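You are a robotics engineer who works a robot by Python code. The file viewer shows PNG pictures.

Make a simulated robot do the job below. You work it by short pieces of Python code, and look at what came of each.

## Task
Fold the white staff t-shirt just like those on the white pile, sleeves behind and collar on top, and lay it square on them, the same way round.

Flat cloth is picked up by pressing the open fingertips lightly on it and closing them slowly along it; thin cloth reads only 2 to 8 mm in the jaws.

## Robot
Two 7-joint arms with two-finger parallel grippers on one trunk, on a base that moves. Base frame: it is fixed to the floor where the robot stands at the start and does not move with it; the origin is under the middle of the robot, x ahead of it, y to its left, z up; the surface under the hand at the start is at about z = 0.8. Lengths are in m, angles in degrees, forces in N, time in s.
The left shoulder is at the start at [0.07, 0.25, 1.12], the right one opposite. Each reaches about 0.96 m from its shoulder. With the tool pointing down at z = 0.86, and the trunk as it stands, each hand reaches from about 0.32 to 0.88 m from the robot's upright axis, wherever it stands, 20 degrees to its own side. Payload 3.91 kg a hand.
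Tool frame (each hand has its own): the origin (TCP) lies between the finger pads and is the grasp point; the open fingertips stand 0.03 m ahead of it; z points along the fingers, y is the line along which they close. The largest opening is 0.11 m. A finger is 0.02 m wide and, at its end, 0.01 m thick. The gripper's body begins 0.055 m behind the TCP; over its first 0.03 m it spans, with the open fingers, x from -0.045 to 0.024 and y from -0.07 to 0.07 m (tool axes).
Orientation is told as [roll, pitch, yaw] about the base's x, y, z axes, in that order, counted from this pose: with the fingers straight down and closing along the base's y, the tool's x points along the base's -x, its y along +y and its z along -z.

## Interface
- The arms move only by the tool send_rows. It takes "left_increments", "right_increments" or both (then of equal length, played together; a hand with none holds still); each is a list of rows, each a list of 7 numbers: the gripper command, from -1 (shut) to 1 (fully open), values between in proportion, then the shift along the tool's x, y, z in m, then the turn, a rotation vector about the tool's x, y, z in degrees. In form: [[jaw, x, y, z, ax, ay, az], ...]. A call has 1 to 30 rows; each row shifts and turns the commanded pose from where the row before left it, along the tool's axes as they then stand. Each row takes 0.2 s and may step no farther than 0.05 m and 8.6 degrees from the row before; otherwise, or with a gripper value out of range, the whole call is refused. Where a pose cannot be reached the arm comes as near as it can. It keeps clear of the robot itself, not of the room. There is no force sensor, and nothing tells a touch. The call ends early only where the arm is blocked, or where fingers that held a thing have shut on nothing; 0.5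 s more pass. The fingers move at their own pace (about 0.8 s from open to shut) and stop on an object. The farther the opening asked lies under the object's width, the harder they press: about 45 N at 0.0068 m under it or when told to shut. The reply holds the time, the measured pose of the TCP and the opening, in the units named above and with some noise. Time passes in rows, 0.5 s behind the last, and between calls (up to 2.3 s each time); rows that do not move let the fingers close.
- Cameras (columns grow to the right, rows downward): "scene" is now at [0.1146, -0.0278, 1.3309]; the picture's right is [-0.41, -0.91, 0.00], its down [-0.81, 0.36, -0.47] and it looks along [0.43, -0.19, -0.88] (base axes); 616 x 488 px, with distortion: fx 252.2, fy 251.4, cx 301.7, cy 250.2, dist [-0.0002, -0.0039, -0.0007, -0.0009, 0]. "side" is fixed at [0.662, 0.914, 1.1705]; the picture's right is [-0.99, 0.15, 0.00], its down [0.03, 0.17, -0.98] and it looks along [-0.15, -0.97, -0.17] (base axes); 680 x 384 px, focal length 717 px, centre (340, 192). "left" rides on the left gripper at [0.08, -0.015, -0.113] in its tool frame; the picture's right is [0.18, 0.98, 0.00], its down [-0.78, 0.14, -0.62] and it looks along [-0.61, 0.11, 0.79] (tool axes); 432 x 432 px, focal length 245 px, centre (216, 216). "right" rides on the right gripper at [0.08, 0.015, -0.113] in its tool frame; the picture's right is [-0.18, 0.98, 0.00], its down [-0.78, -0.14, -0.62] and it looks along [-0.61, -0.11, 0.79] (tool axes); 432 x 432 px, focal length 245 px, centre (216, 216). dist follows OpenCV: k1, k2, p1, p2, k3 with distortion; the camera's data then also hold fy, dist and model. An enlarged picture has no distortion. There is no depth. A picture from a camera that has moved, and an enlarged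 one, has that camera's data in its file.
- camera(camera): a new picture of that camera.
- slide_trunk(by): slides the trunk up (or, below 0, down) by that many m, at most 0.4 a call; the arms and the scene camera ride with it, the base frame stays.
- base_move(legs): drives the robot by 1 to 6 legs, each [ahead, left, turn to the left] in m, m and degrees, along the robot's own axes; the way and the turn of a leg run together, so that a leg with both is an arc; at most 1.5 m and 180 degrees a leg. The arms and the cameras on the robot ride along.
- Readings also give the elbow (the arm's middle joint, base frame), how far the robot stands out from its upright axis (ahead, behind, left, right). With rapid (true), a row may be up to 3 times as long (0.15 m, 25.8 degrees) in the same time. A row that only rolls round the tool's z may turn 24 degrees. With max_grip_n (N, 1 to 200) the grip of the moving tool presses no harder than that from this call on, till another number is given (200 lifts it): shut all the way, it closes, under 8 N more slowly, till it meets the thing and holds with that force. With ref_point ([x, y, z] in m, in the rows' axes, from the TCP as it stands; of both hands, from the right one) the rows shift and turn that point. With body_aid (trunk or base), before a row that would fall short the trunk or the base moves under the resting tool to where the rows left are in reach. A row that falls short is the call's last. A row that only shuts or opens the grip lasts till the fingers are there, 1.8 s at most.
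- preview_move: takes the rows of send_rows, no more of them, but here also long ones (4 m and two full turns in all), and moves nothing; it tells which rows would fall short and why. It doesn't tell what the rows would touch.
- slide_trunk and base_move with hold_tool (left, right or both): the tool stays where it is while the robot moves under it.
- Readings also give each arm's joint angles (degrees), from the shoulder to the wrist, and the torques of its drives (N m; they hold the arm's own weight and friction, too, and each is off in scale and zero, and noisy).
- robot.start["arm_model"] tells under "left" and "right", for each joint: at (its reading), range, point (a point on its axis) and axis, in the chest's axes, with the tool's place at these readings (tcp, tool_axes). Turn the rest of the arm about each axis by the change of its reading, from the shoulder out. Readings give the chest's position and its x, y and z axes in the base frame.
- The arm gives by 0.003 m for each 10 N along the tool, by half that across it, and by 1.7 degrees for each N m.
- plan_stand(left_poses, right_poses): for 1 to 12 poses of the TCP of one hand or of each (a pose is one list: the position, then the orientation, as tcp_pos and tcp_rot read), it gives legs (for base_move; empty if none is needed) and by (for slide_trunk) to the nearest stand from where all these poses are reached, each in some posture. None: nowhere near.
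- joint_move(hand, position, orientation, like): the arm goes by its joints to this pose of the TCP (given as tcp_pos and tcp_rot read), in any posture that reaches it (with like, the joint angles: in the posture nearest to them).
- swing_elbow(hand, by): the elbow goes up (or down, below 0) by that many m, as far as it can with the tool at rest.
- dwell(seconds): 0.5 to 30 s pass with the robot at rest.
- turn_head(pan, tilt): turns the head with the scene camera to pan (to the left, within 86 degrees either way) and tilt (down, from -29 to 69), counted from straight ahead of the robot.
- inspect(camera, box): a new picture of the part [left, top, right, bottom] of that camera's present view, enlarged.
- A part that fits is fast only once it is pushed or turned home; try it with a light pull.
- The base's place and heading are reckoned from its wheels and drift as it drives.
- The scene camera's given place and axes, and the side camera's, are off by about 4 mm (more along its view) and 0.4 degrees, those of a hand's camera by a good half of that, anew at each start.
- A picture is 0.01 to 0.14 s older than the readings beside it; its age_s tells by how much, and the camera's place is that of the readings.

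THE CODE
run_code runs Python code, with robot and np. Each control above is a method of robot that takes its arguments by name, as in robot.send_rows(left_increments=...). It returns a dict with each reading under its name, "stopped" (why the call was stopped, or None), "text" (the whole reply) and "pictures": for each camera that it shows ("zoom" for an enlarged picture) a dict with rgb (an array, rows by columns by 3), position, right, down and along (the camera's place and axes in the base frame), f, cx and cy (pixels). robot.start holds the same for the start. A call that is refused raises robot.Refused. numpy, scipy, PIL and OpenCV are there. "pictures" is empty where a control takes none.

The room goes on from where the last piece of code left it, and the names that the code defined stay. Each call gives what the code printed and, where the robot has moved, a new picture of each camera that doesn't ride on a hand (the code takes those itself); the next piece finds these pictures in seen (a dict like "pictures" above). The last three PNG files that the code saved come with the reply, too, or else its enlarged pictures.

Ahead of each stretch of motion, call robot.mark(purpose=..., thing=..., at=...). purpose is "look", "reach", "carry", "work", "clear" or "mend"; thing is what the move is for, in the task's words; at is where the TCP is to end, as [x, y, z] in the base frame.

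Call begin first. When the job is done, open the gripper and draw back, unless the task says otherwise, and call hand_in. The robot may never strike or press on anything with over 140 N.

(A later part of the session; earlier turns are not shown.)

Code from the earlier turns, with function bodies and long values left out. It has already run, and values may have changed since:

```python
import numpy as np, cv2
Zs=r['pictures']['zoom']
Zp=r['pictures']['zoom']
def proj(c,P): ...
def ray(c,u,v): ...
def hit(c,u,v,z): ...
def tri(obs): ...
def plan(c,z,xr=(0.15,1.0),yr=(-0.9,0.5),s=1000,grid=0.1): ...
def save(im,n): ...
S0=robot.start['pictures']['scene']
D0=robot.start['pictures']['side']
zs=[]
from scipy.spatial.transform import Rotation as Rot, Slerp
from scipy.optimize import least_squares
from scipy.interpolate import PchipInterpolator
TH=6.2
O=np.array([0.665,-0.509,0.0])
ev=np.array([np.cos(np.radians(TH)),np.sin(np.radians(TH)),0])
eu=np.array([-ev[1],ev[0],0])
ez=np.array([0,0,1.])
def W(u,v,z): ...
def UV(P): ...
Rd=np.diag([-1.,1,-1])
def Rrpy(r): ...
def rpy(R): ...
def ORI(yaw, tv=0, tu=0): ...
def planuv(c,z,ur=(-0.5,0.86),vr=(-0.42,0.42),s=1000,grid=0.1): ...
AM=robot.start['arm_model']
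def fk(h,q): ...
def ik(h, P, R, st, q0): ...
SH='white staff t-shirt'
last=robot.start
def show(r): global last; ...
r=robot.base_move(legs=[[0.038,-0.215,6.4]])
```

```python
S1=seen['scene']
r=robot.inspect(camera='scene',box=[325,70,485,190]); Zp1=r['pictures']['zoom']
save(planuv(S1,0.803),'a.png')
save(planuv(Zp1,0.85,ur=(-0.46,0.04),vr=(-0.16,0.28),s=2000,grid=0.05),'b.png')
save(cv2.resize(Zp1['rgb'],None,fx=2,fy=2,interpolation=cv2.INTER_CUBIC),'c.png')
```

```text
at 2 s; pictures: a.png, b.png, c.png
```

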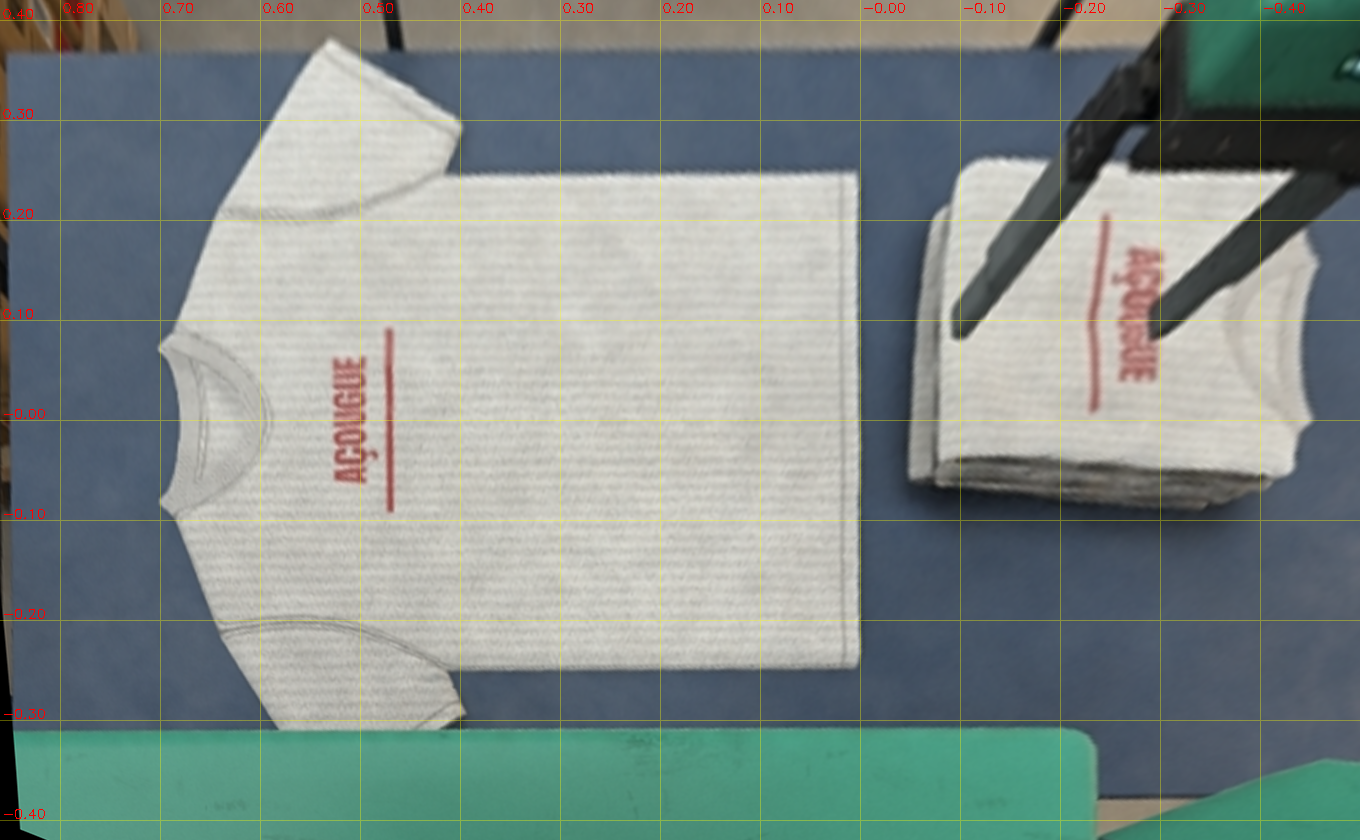

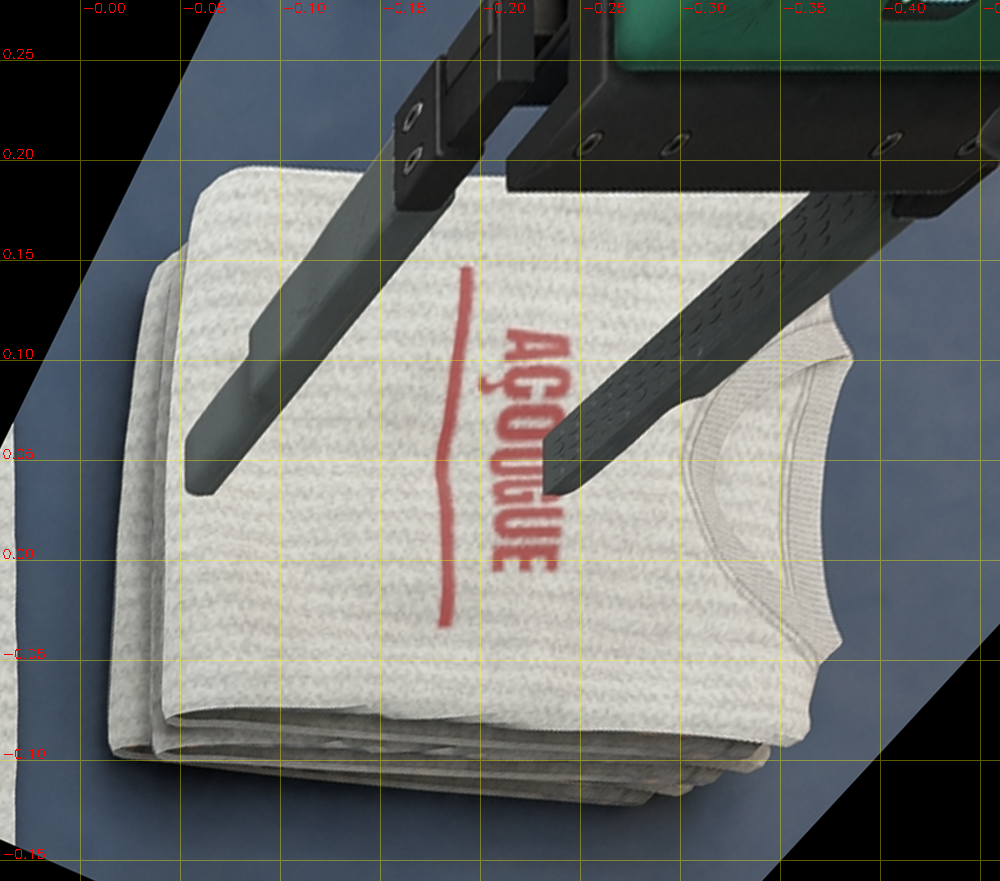

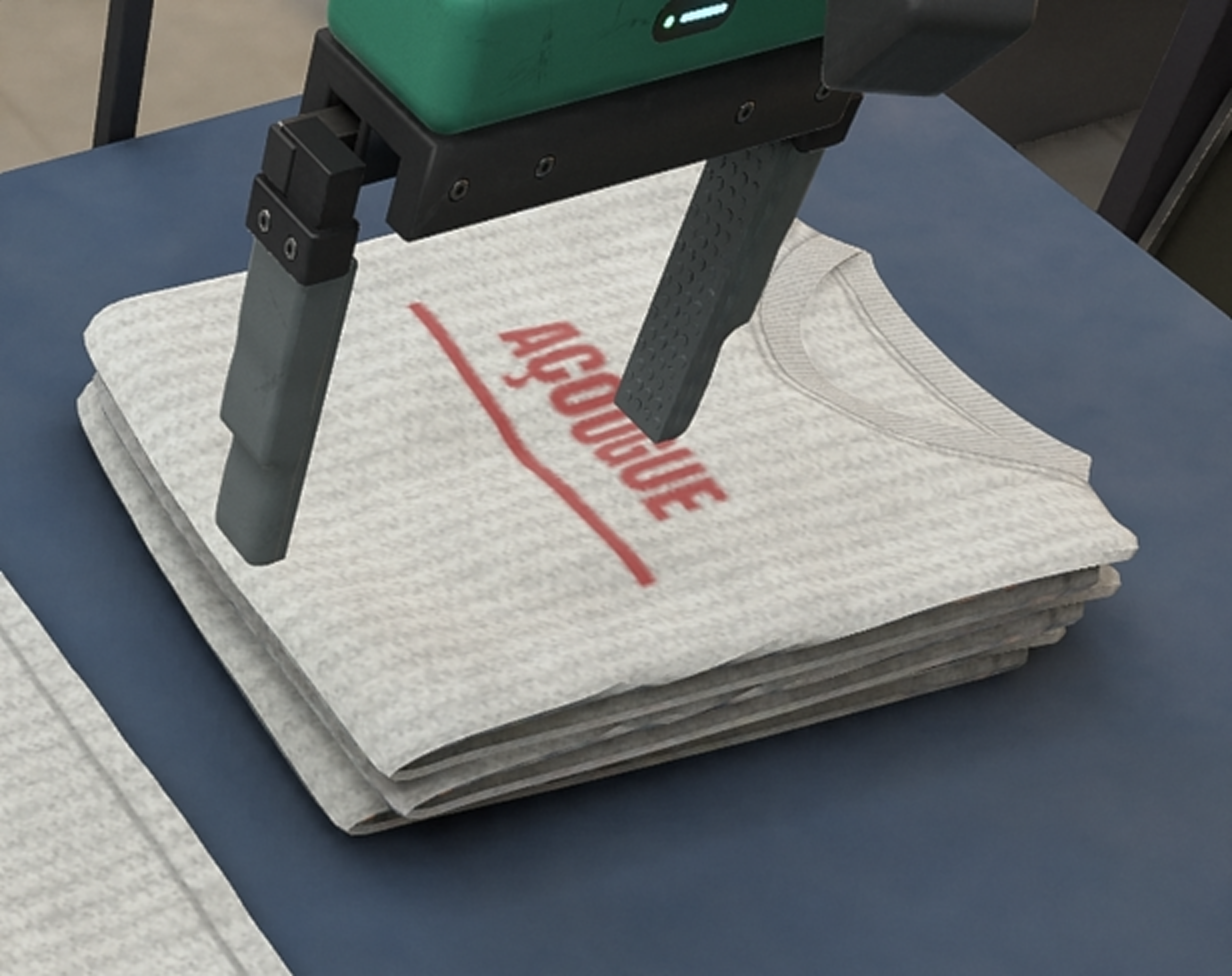

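```python
from scipy.interpolate import CubicSpline
CMD={}
def sync(r,hands=('left','right')):
    for h in hands: CMD[h]=[np.array(r[h+'_tcp_pos'],float),Rrpy(r[h+'_tcp_rot']),CMD[h][2] if h in CMD else 1.0]
sync(last)
def J(w): return float(np.clip(w/0.055-1,-1,1))
def torows(h,poses):
    P,R,_=CMD[h]; rows=[]
    for p,r_,j in poses:
        rows.append([float(j)]+(R.T@(p-P)).tolist()+np.degrees(Rot.from_matrix(R.T@r_).as_rotvec()).tolist()); P,R=p,r_
    return rows
def ease(n,a=0.25):
    t=(np.arange(n)+0.5)/n; w=np.minimum(1,np.minimum(t,1-t)/a+0.12); s=np.cumsum(w); return s/s[-1]
def path(h,wps,n,ts=None,a=0.2):
    # wps: list of (P,R,jaw); smooth curve from the commanded pose through them
    A=[tuple(CMD[h])]+list(wps); Ps=np.array([w[0] for w in A])
    if ts is None:
        d=np.linalg.norm(np.diff(Ps,axis=0),axis=1)+1e-4; ts=np.r_[0,np.cumsum(d)]/d.sum()
    else: ts=np.r_[0,ts]
    s=np.clip(ease(n,a),0,1); ts[-1]=1.0
    f=PchipInterpolator(ts,Ps); sl=Slerp(ts,Rot.from_matrix([w[1] for w in A])); js=np.interp(s,ts,[w[2] for w in A])
    return [(f(x),sl(x).as_matrix(),j) for x,j in zip(s,js)]
def stats(rows): 
    a=np.array(rows); return round(np.linalg.norm(a[:,1:4],axis=1).max(),3),round(np.linalg.norm(a[:,4:],axis=1).max(),1)
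def go(left=None,right=None,preview=False,quiet=False,**kw):
    args={}
    for h,p in (('left',left),('right',right)):
        if p is not None: args[h+'_increments']=torows(h,p)
    if preview:
        print({k:stats(v) for k,v in args.items()}); r=robot.preview_move(**args); print(r['text']); return r
    r=robot.send_rows(**args,**kw)
    for h,p in (('left',left),('right',right)):
        if p is not None: CMD[h]=list(p[-1])
    global last; last=r
    if not quiet: show(r)
    for h in ('left','right'):
        print(h,'err mm (u,v,z)',np.round((UV(r[h+'_tcp_pos'])-UV(CMD[h][0]))*1000,1),'ang',round(np.degrees(Rot.from_matrix(Rrpy(r[h+'_tcp_rot'])@CMD[h][1].T).magnitude()),1))
    if r['stopped']: print('STOPPED',r['text'])
    return r
OL=ORI(90); OR_=ORI(-90); j0=J(0.05)
pl=path('left',[(W(0.63,-0.13,0.92),ORI(82),j0),(W(0.64,-0.139,0.855),OL,j0)],14,ts=[0.8,1])
pr=path('right',[(W(0.017,-0.137,0.90),ORI(-82),j0),(W(0.019,-0.139,0.855),OR_,j0)],14,ts=[0.8,1])
pv=go(pl,pr,preview=True)
```

```text
{'left_increments': (np.float64(0.036), np.float64(8.6)), 'right_increments': (np.float64(0.019), np.float64(8.6))}
every row is in reach
at 2 s; pictures: scene, side
```

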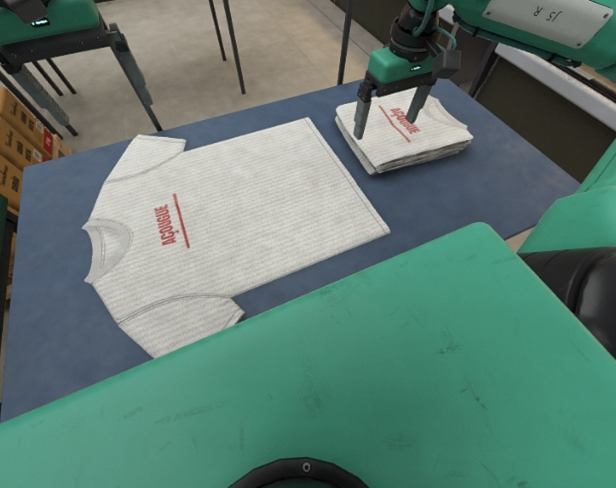

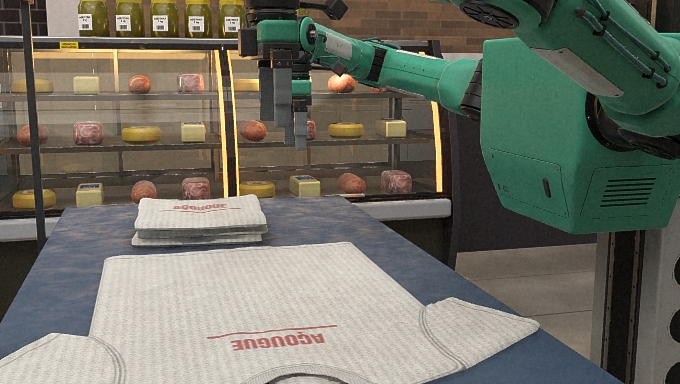

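```python
pl=path('left',[(W(0.63,-0.13,0.92),ORI(82),j0),(W(0.64,-0.139,0.855),OL,j0)],15,ts=[0.8,1])
pr=path('right',[(W(0.017,-0.137,0.90),ORI(-82),j0),(W(0.019,-0.139,0.855),OR_,j0)],15,ts=[0.8,1])
robot.mark(purpose='reach',thing=SH,at=W(0.64,-0.139,0.83).tolist())
r=go(pl,pr)
def hands(name='h.png',k=1.5):
    global HL,HR
    HL=robot.camera(camera='left')['pictures']['left']; HR=robot.camera(camera='right')['pictures']['right']
    save(cv2.resize(np.hstack([HL['rgb'],HR['rgb']]),None,fx=k,fy=k,interpolation=cv2.INTER_CUBIC),name)
hands()
save(np.hstack([planuv(HL,0.803,ur=(0.54,0.76),vr=(-0.26,-0.02),s=3000,grid=0.02),planuv(HR,0.803,ur=(-0.10,0.12),vr=(-0.26,-0.02),s=3000,grid=0.02)]),'a.png')
```

```text
stopped: None clock 6.4
left uvz [0.6404, -0.1392, 0.855] rot [0.3, 0.1, 95.9] w 0.049 q [100.2, 60.8, -115.0, 127.6, -95.8, 74.2, -24.1] tq [15.8, -3.36, 11.58, 1.61, -0.03, -0.13, -0.22]
right uvz [0.0192, -0.1398, 0.8558] rot [-0.1, -0.1, -84.0] w 0.0493 q [97.7, 73.0, -111.4, 126.3, -96.7, 77.4, -36.0] tq [14.32, -1.98, 8.09, 2.63, 0.27, 0.13, -0.18]
base uv [ 0.363 -0.576] 0.39999999999999947 chest [0.0531, -0.2065, 1.1193]
left err mm (u,v,z) [ 0.4 -0.2  0. ] ang 0.4
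right err mm (u,v,z) [ 0.2 -0.8  0.8] ang 0.2
at 6 s; pictures: scene, side, h.png, a.png
```

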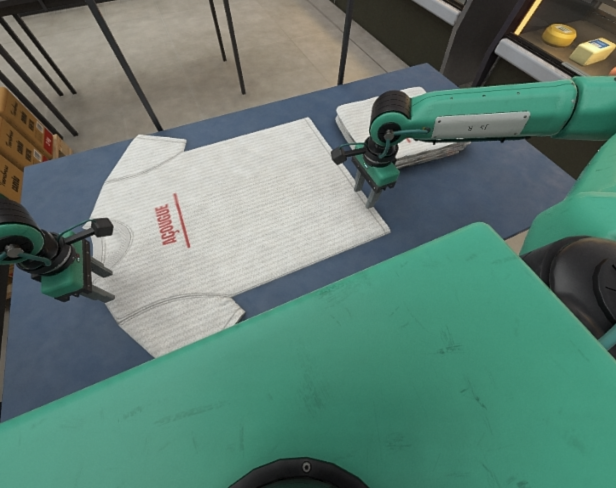

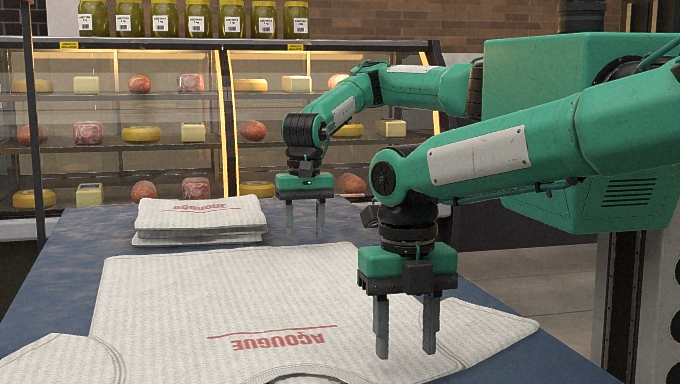

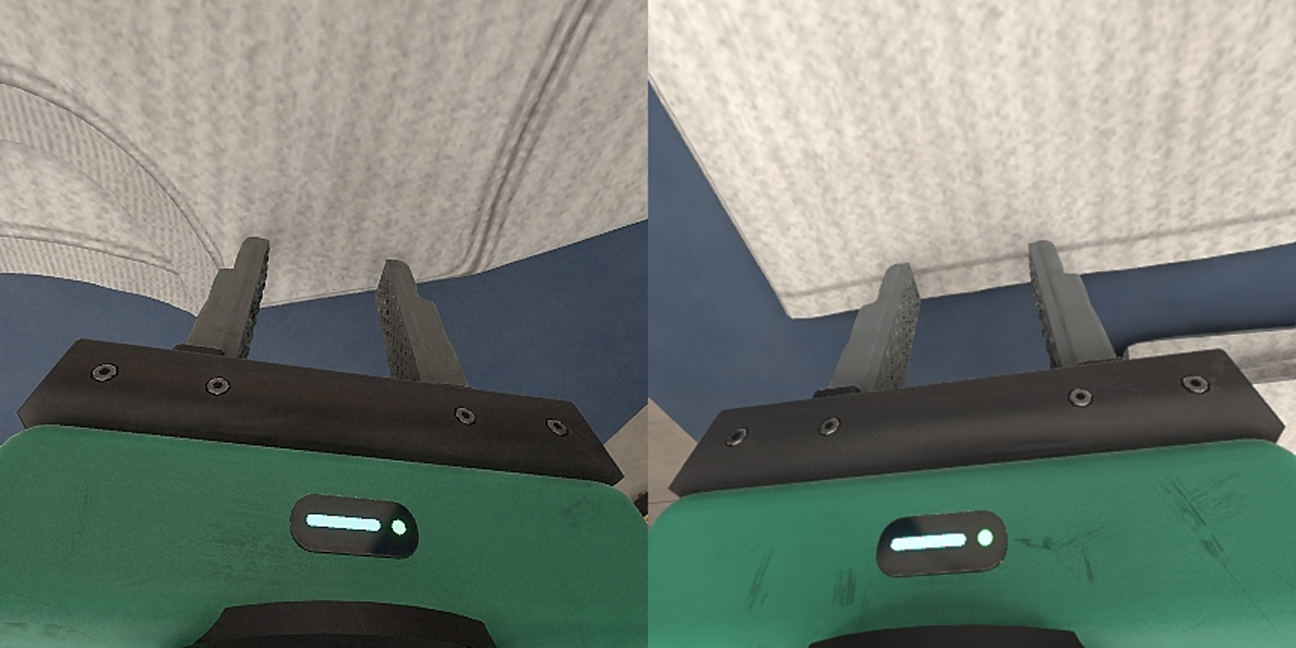

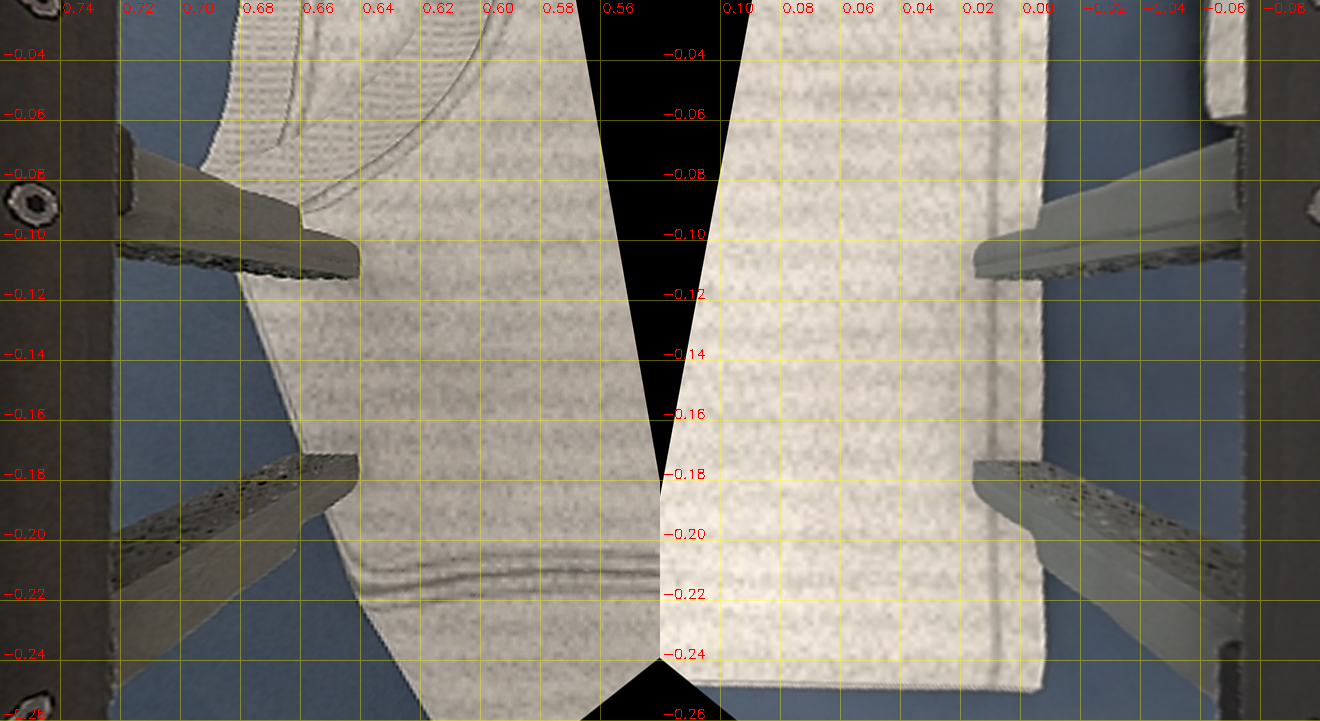

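```python
def line(h,P,R,j,n): return path(h,[(P,R,j)],n,ts=[1])
r=go(line('left',W(0.643,-0.139,0.833),OL,j0,4),line('right',W(0.014,-0.139,0.833),OR_,j0,4))
r=go(line('left',W(0.643,-0.139,0.830),OL,j0,1),line('right',W(0.014,-0.139,0.830),OR_,j0,1))
hands()
```

```text
stopped: None clock 7.6
left uvz [0.6439, -0.1397, 0.8336] rot [0.3, 0.1, 95.9] w 0.049 q [97.8, 60.7, -116.1, 126.8, -98.5, 72.3, -24.1] tq [15.62, -2.88, 10.74, 1.4, -0.06, -0.3, -0.22]
right uvz [0.0142, -0.1402, 0.8336] rot [-0.1, -0.1, -83.9] w 0.0493 q [96.9, 72.8, -114.4, 125.2, -99.0, 74.3, -36.4] tq [14.25, -2.21, 8.2, 3.21, 0.29, 0.19, -0.09]
base uv [ 0.363 -0.576] 0.39999999999999947 chest [0.0532, -0.2066, 1.1198]
left err mm (u,v,z) [ 0.9 -0.7  0.6] ang 0.4
right err mm (u,v,z) [ 0.2 -1.2  0.6] ang 0.2
stopped: None clock 8.1
left uvz [0.6439, -0.1401, 0.8313] rot [0.2, 0.1, 95.9] w 0.049 q [97.5, 60.7, -116.2, 126.7, -98.9, 72.0, -24.0] tq [16.22, -3.48, 10.04, 1.2, -0.01, -0.24, -0.19]
right uvz [0.0144, -0.1398, 0.8327] rot [0.0, -0.2, -84.0] w 0.0493 q [96.7, 72.7, -114.4, 125.1, -99.2, 74.2, -36.3] tq [12.05, -2.51, 6.83, 2.57, 0.2, -0.03, -0.03]
base uv [ 0.363 -0.576] 0.39999999999999947 chest [0.0528, -0.2063, 1.12]
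left err mm (u,v,z) [ 0.9 -1.1  1.3] ang 0.4
right err mm (u,v,z) [ 0.4 -0.8  2.7] ang 0.3
at 8 s; pictures: scene, side, h.png
```

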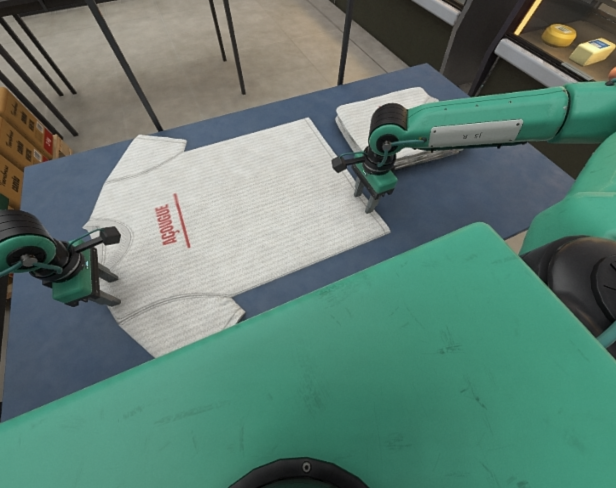

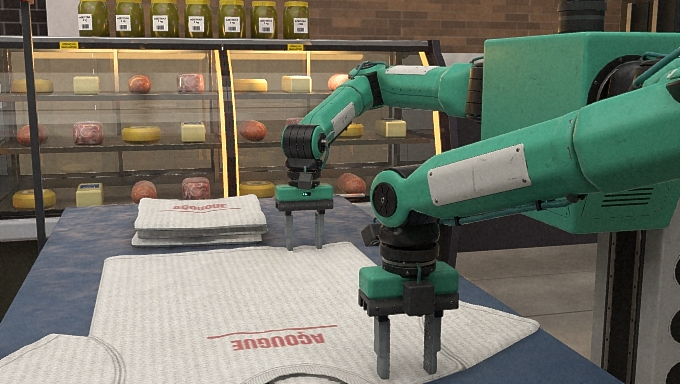

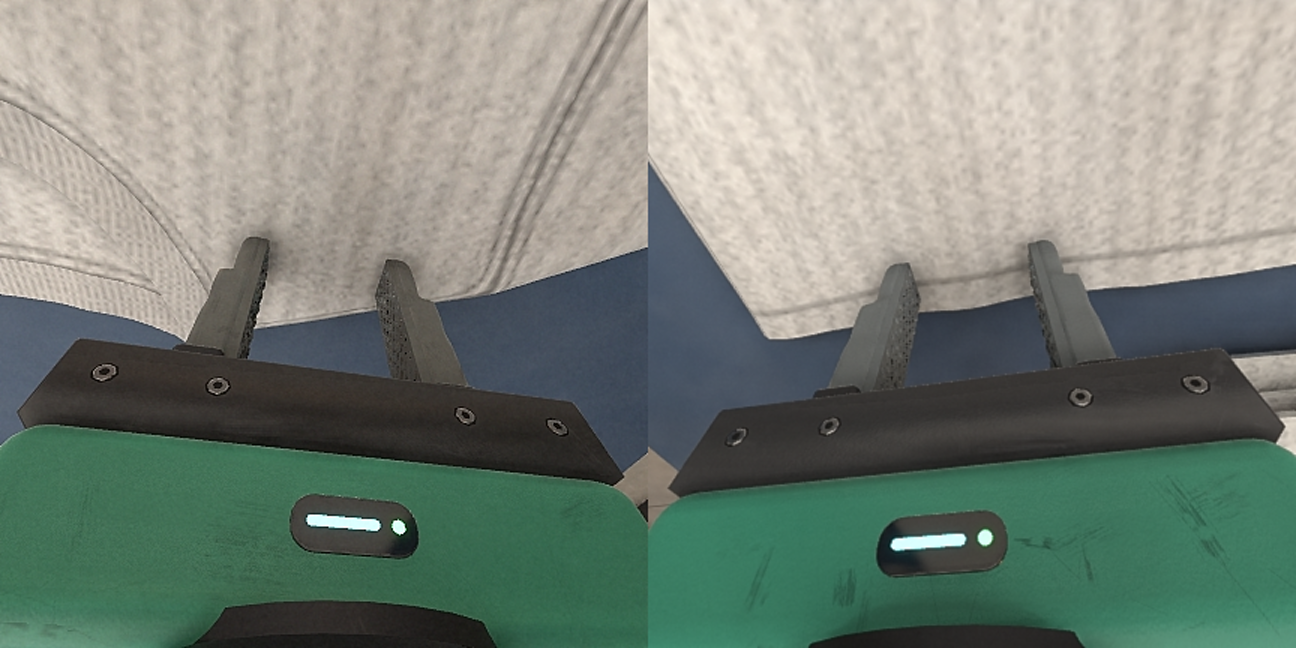

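```python
r=go(line('left',W(0.643,-0.139,0.828),OL,j0,1),line('right',W(0.014,-0.139,0.830),OR_,j0,1))
e=(UV(r['left_tcp_pos'])-UV(CMD['left'][0]))[2]
def jaws(h,j1,n):
    P,R,j=CMD[h]; return [(P,R,j+(j1-j)*(i+1)/n) for i in range(n)]
if e>0.002:
    r=go(jaws('left',-1,10),jaws('right',-1,10))
hands()
```

```text
stopped: None clock 8.6
left uvz [0.6438, -0.1397, 0.8303] rot [0.2, 0.2, 95.9] w 0.049 q [97.3, 60.7, -116.2, 126.6, -99.0, 71.9, -24.0] tq [13.42, -2.81, 9.41, 1.14, -0.11, -0.25, -0.25]
right uvz [0.0143, -0.1399, 0.8327] rot [0.0, -0.2, -84.0] w 0.0493 q [96.7, 72.7, -114.4, 125.1, -99.2, 74.2, -36.3] tq [12.09, -2.19, 6.74, 2.44, 0.22, -0.08, -0.13]
base uv [ 0.363 -0.576] 0.39999999999999947 chest [0.0526, -0.2066, 1.12]
left err mm (u,v,z) [ 0.8 -0.7  2.3] ang 0.4
right err mm (u,v,z) [ 0.3 -0.9  2.7] ang 0.3
stopped: None clock 12.8
left uvz [0.6435, -0.1391, 0.8306] rot [-0.2, 0.3, 96.2] w 0.0035 q [97.3, 60.8, -116.0, 126.8, -99.4, 71.8, -23.6] tq [14.57, -2.68, 9.04, 1.37, -0.04, -0.22, -0.32]
right uvz [0.0143, -0.1399, 0.8328] rot [0.3, -0.1, -83.8] w 0.0035 q [96.6, 72.9, -114.3, 125.2, -99.4, 74.1, -36.4] tq [12.02, -0.82, 6.51, 2.87, 0.07, 0.25, -0.15]
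base uv [ 0.363 -0.576] 0.39999999999999947 chest [0.0525, -0.2064, 1.1199]
left err mm (u,v,z) [ 0.5 -0.1  2.6] ang 0.4
right err mm (u,v,z) [ 0.3 -0.9  2.8] ang 0.3
at 13 s; pictures: scene, side, h.png
```

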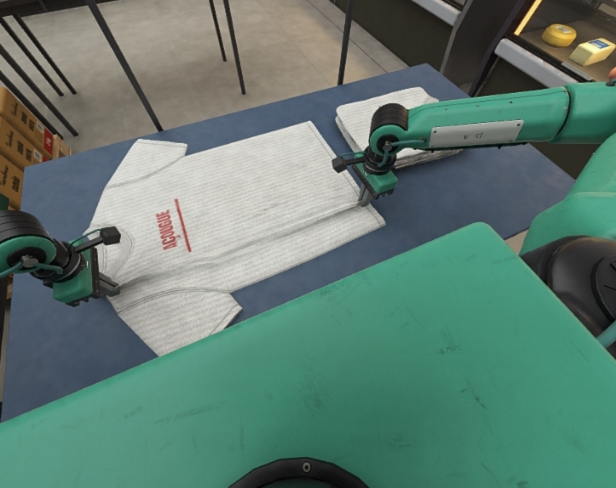

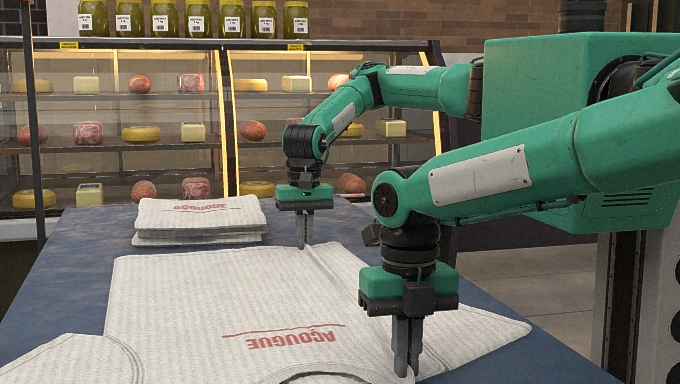

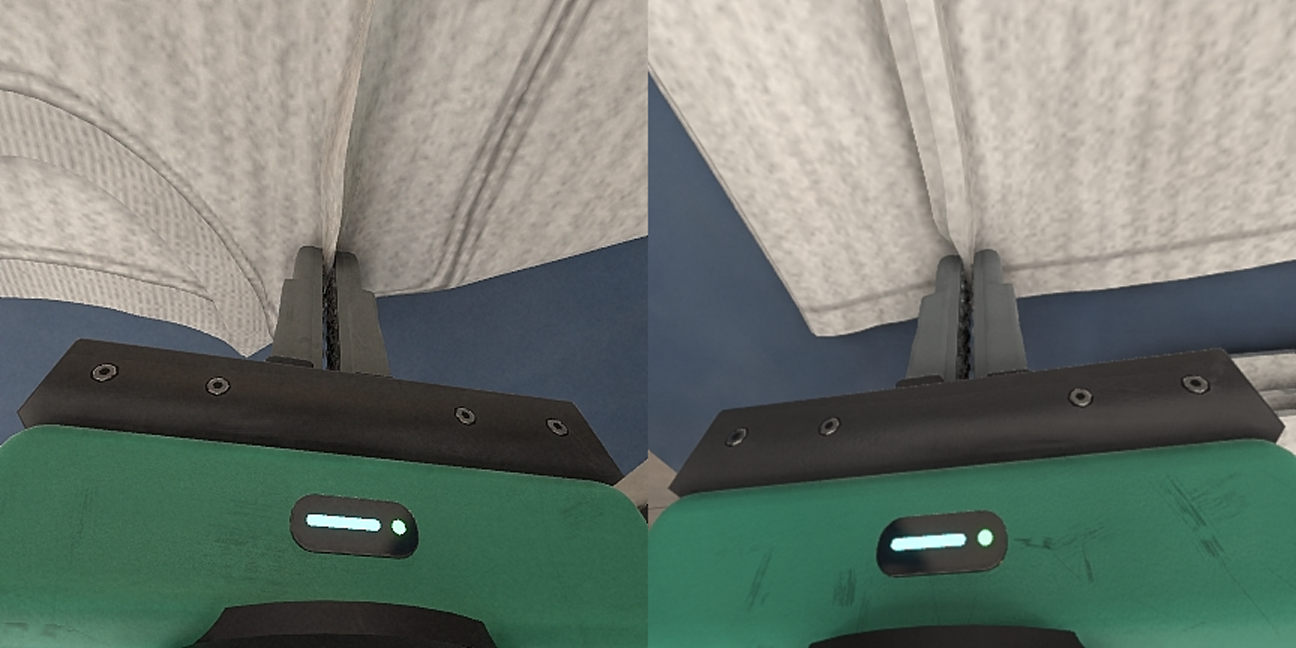

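```python
def TIP(u,v,z,R): return W(u,v,z)-0.03*R[:,2]   # TCP for a fingertip place
def both(wps,n,ts=None,uL=0.644,uR=0.013,a=0.2):
    out=[]
    for h,u0,yaw in (('left',uL,90),('right',uR,-90)):
        out.append(path(h,[(TIP(u0+du,v,z,ORI(yaw,tv)),ORI(yaw,tv),j) for du,v,z,tv,j in wps],n,ts,a))
    return out
robot.mark(purpose='work',thing=SH,at=W(0.664,-0.33,1.36).tolist())
pl,pr=both([(0,-0.141,0.86,0,-1),(0.005,-0.165,1.0,5,-1)],9)
r=go(pl,pr)
hands()
r=robot.inspect(camera='scene',box=[250,90,430,260]); save(r['pictures']['zoom']['rgb'],'a.png')
```

```text
stopped: None clock 15.2
left uvz [0.6491, -0.1679, 1.0309] rot [-4.6, 0.0, 96.0] w 0.0035 q [119.3, 66.8, -103.4, 133.7, -76.8, 90.1, -24.7] tq [13.1, -7.27, 10.65, -2.29, -0.36, -0.13, -0.15]
right uvz [0.0178, -0.1684, 1.0308] rot [4.9, 0.0, -84.0] w 0.0035 q [117.1, 78.1, -100.3, 132.2, -79.1, 95.4, -35.4] tq [10.92, -6.27, 7.39, -0.49, -0.07, 0.09, -0.04]
base uv [ 0.363 -0.576] 0.39999999999999947 chest [0.0528, -0.2065, 1.1196]
left err mm (u,v,z) [ 0.1 -0.3  1. ] ang 0.4
right err mm (u,v,z) [-0.2 -0.7  0.9] ang 0.2
at 16 s; pictures: scene, side, h.png, a.png
```

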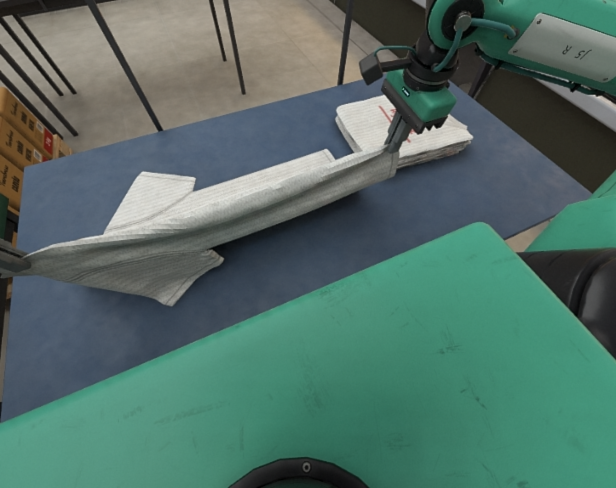

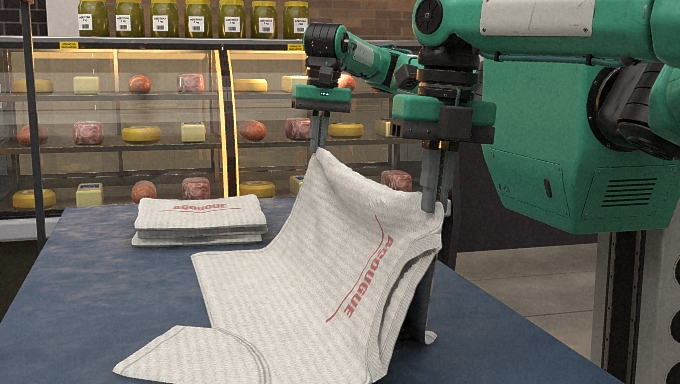

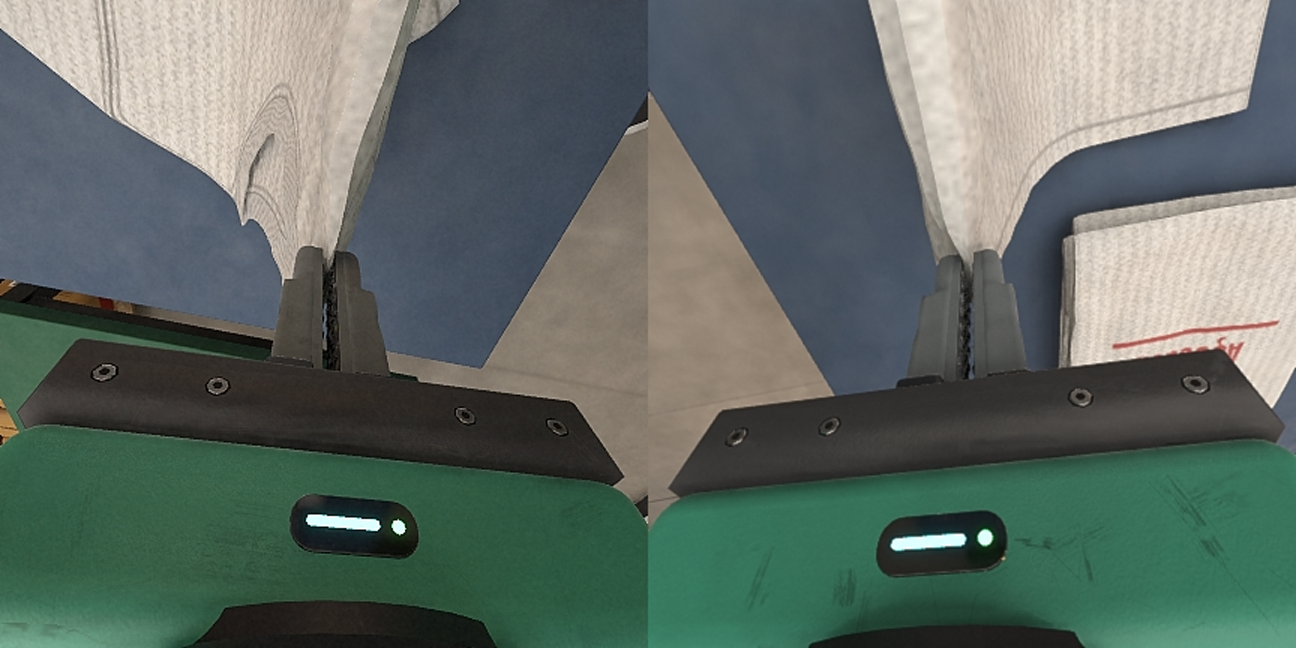

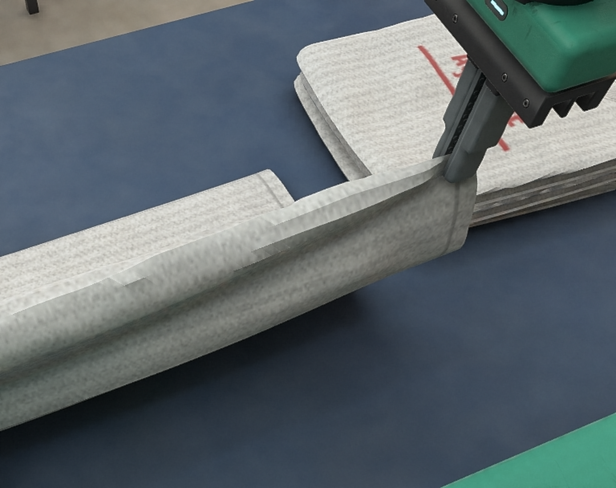

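```python
pl,pr=both([(0.012,-0.22,1.16,18,-1),(0.02,-0.315,1.335,42,-1)],16)
pv=go(pl,pr,preview=True)
if 'every row is in reach' in pv['text']:
    r=go(pl,pr); hands()
```

```text
{'left_increments': (np.float64(0.028), np.float64(3.3)), 'right_increments': (np.float64(0.028), np.float64(3.3))}
every row is in reach
stopped: None clock 20.1
left uvz [0.6648, -0.336, 1.3581] rot [-41.9, 0.1, 96.2] w 0.0035 q [159.9, 65.4, -74.6, 126.0, -53.9, 113.8, -19.9] tq [4.39, -12.51, 4.56, -7.8, -0.78, -0.29, -0.35]
right uvz [0.0334, -0.3366, 1.3579] rot [41.9, -0.1, -83.7] w 0.0035 q [166.2, 70.9, -81.4, 125.1, -54.7, 115.2, -26.7] tq [3.02, -14.69, 1.5, -5.61, -0.59, -0.06, -0.09]
base uv [ 0.363 -0.576] 0.39999999999999947 chest [0.0514, -0.2068, 1.1195]
left err mm (u,v,z) [ 0.8 -0.9  0.8] ang 0.1
right err mm (u,v,z) [ 0.4 -1.5  0.6] ang 0.2
at 21 s; pictures: scene, side, h.png
```

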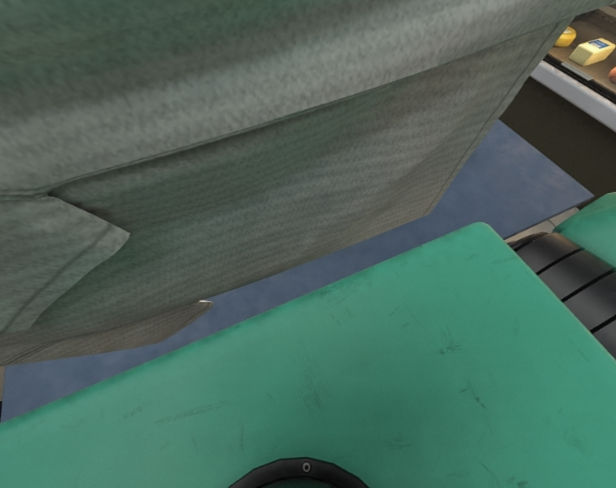

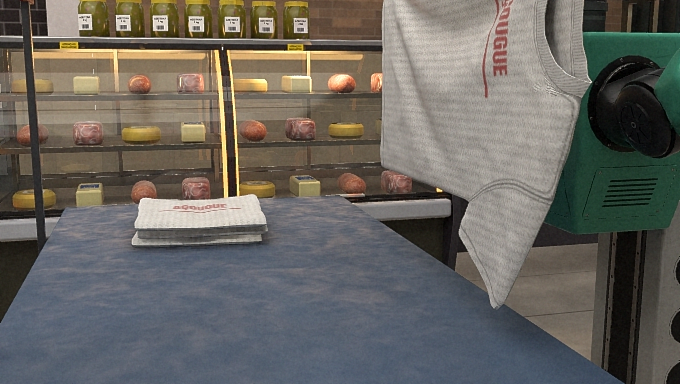

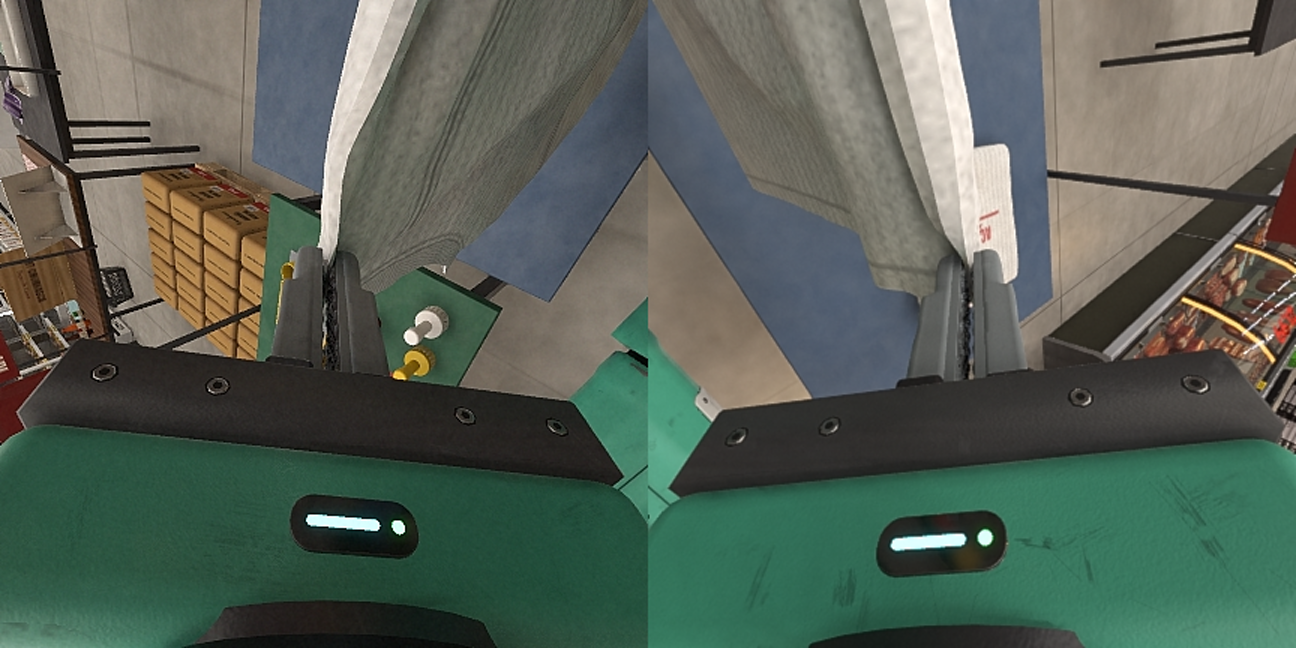

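```python
S=seen['scene'];D=seen['side']
def hitu(c,px,py,u):
    d=ray(c,px,py); t=(u-UV(c['position'])[0])/(d@eu); return UV(c['position']+t*d)
P,e=tri([(S,425,215),(D,381,165)]); print('hem corner',UV(P),e)
P,e=tri([(S,213,302),(D,459,232)]); print('cuff lower corner',UV(P),e)
P,e=tri([(S,160,343),(D,495,308)]); print('tip',UV(P),e)
for u in (0.5,0.53,0.56): print(hitu(D,495,308,u))
r=robot.inspect(camera='side',box=[360,0,620,330]); save(cv2.resize(r['pictures']['zoom']['rgb'],None,fx=2,fy=2),'a.png')
```

```text
hem corner [ 0.029 -0.306  0.967] [0.0042, 0.0042]
cuff lower corner [ 0.427 -0.297  0.92 ] [0.0018, 0.0018]
tip [ 0.552 -0.299  0.84 ] [0.0003, 0.0003]
[ 0.5   -0.326  0.82 ]
[ 0.53  -0.311  0.832]
[ 0.56  -0.295  0.843]
at 24 s; pictures: a.png
```

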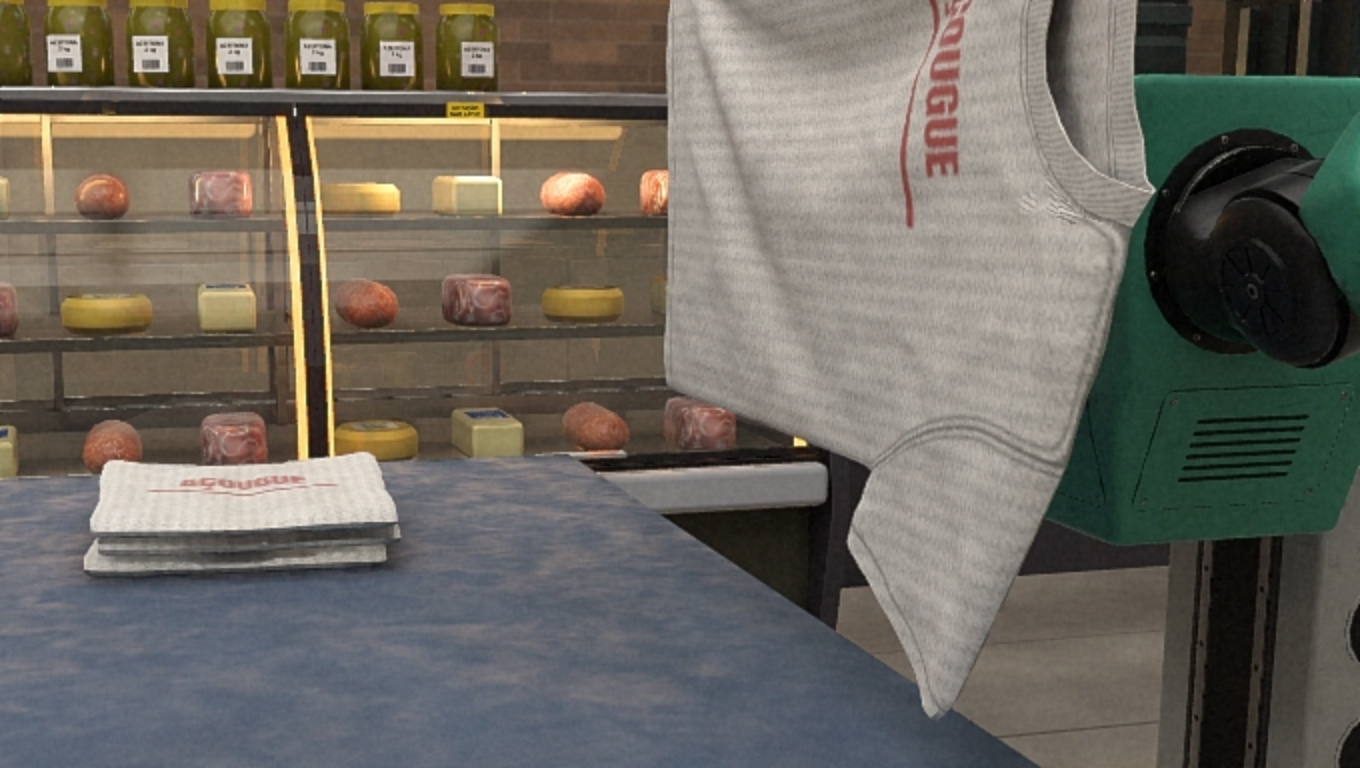

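```python
pl,pr=both([(0.02,-0.34,1.308,40,-1),(0.02,-0.275,1.268,34,-1),(0.02,-0.11,1.11,15,-1),(0.02,0.07,0.93,-5,-1)],28,ts=[0.11,0.25,0.6,1],a=0.12)
pv=go(pl,pr,preview=True)
if 'every row is in reach' in pv['text']:
    robot.mark(purpose='work',thing=SH,at=W(0.664,0.185,0.84).tolist())
    r=go(pl,pr); hands()
    S=robot.camera(camera='scene')['pictures']['scene']; save(planuv(S,0.805),'a.png')
```

```text
{'left_increments': (np.float64(0.027), np.float64(2.1)), 'right_increments': (np.float64(0.027), np.float64(2.1))}
right hand would fall short: row 3 (row 3: joint 1, 6 at its end (1 is at the shoulder); short by 0.01 m and 1.0 degrees; another posture of the arm reaches the last pose; with body_aid the robot looks for a place from which the rows are in reach)
at 27 s; pictures: scene, side
```

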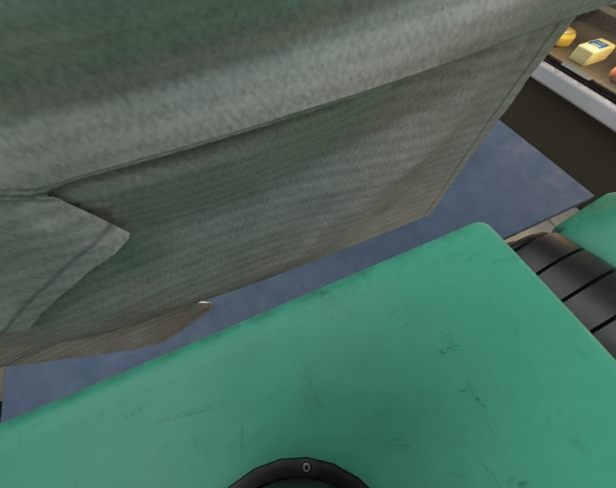

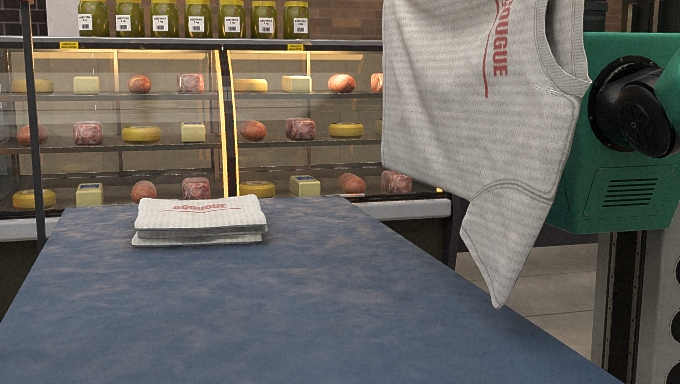

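```python
pl,pr=both([(0.02,-0.326,1.305,41,-1),(0.02,-0.265,1.268,35,-1),(0.02,-0.105,1.11,15,-1),(0.02,0.072,0.93,-5,-1)],28,ts=[0.10,0.24,0.6,1],a=0.12)
pv=go(pl,pr,preview=True)
if 'every row is in reach' in pv['text']:
    robot.mark(purpose='work',thing=SH,at=W(0.664,0.185,0.84).tolist())
    r=go(pl,pr); hands()
    S=robot.camera(camera='scene')['pictures']['scene']; save(planuv(S,0.805),'a.png')
```

```text
{'left_increments': (np.float64(0.026), np.float64(2.2)), 'right_increments': (np.float64(0.026), np.float64(2.2))}
every row is in reach
stopped: None clock 33.7
left uvz [0.6645, 0.073, 0.9598] rot [5.1, -0.1, 96.1] w 0.0035 q [101.1, 43.9, -102.5, 84.4, -78.6, 90.0, -51.1] tq [23.86, -2.23, 12.03, -0.29, -0.04, 0.02, -0.23]
right uvz [0.0326, 0.0729, 0.9597] rot [-5.1, 0.1, -83.8] w 0.0035 q [102.1, 47.7, -103.9, 84.0, -78.6, 89.9, -54.9] tq [24.57, -2.8, 9.7, 0.35, 0.28, 0.29, -0.18]
base uv [ 0.363 -0.576] 0.39999999999999947 chest [0.0547, -0.2062, 1.1197]
left err mm (u,v,z) [ 0.5 -1.6 -0.1] ang 0.2
right err mm (u,v,z) [-0.4 -1.7 -0.2] ang 0.1
at 34 s; pictures: scene, side, h.png, a.png
```

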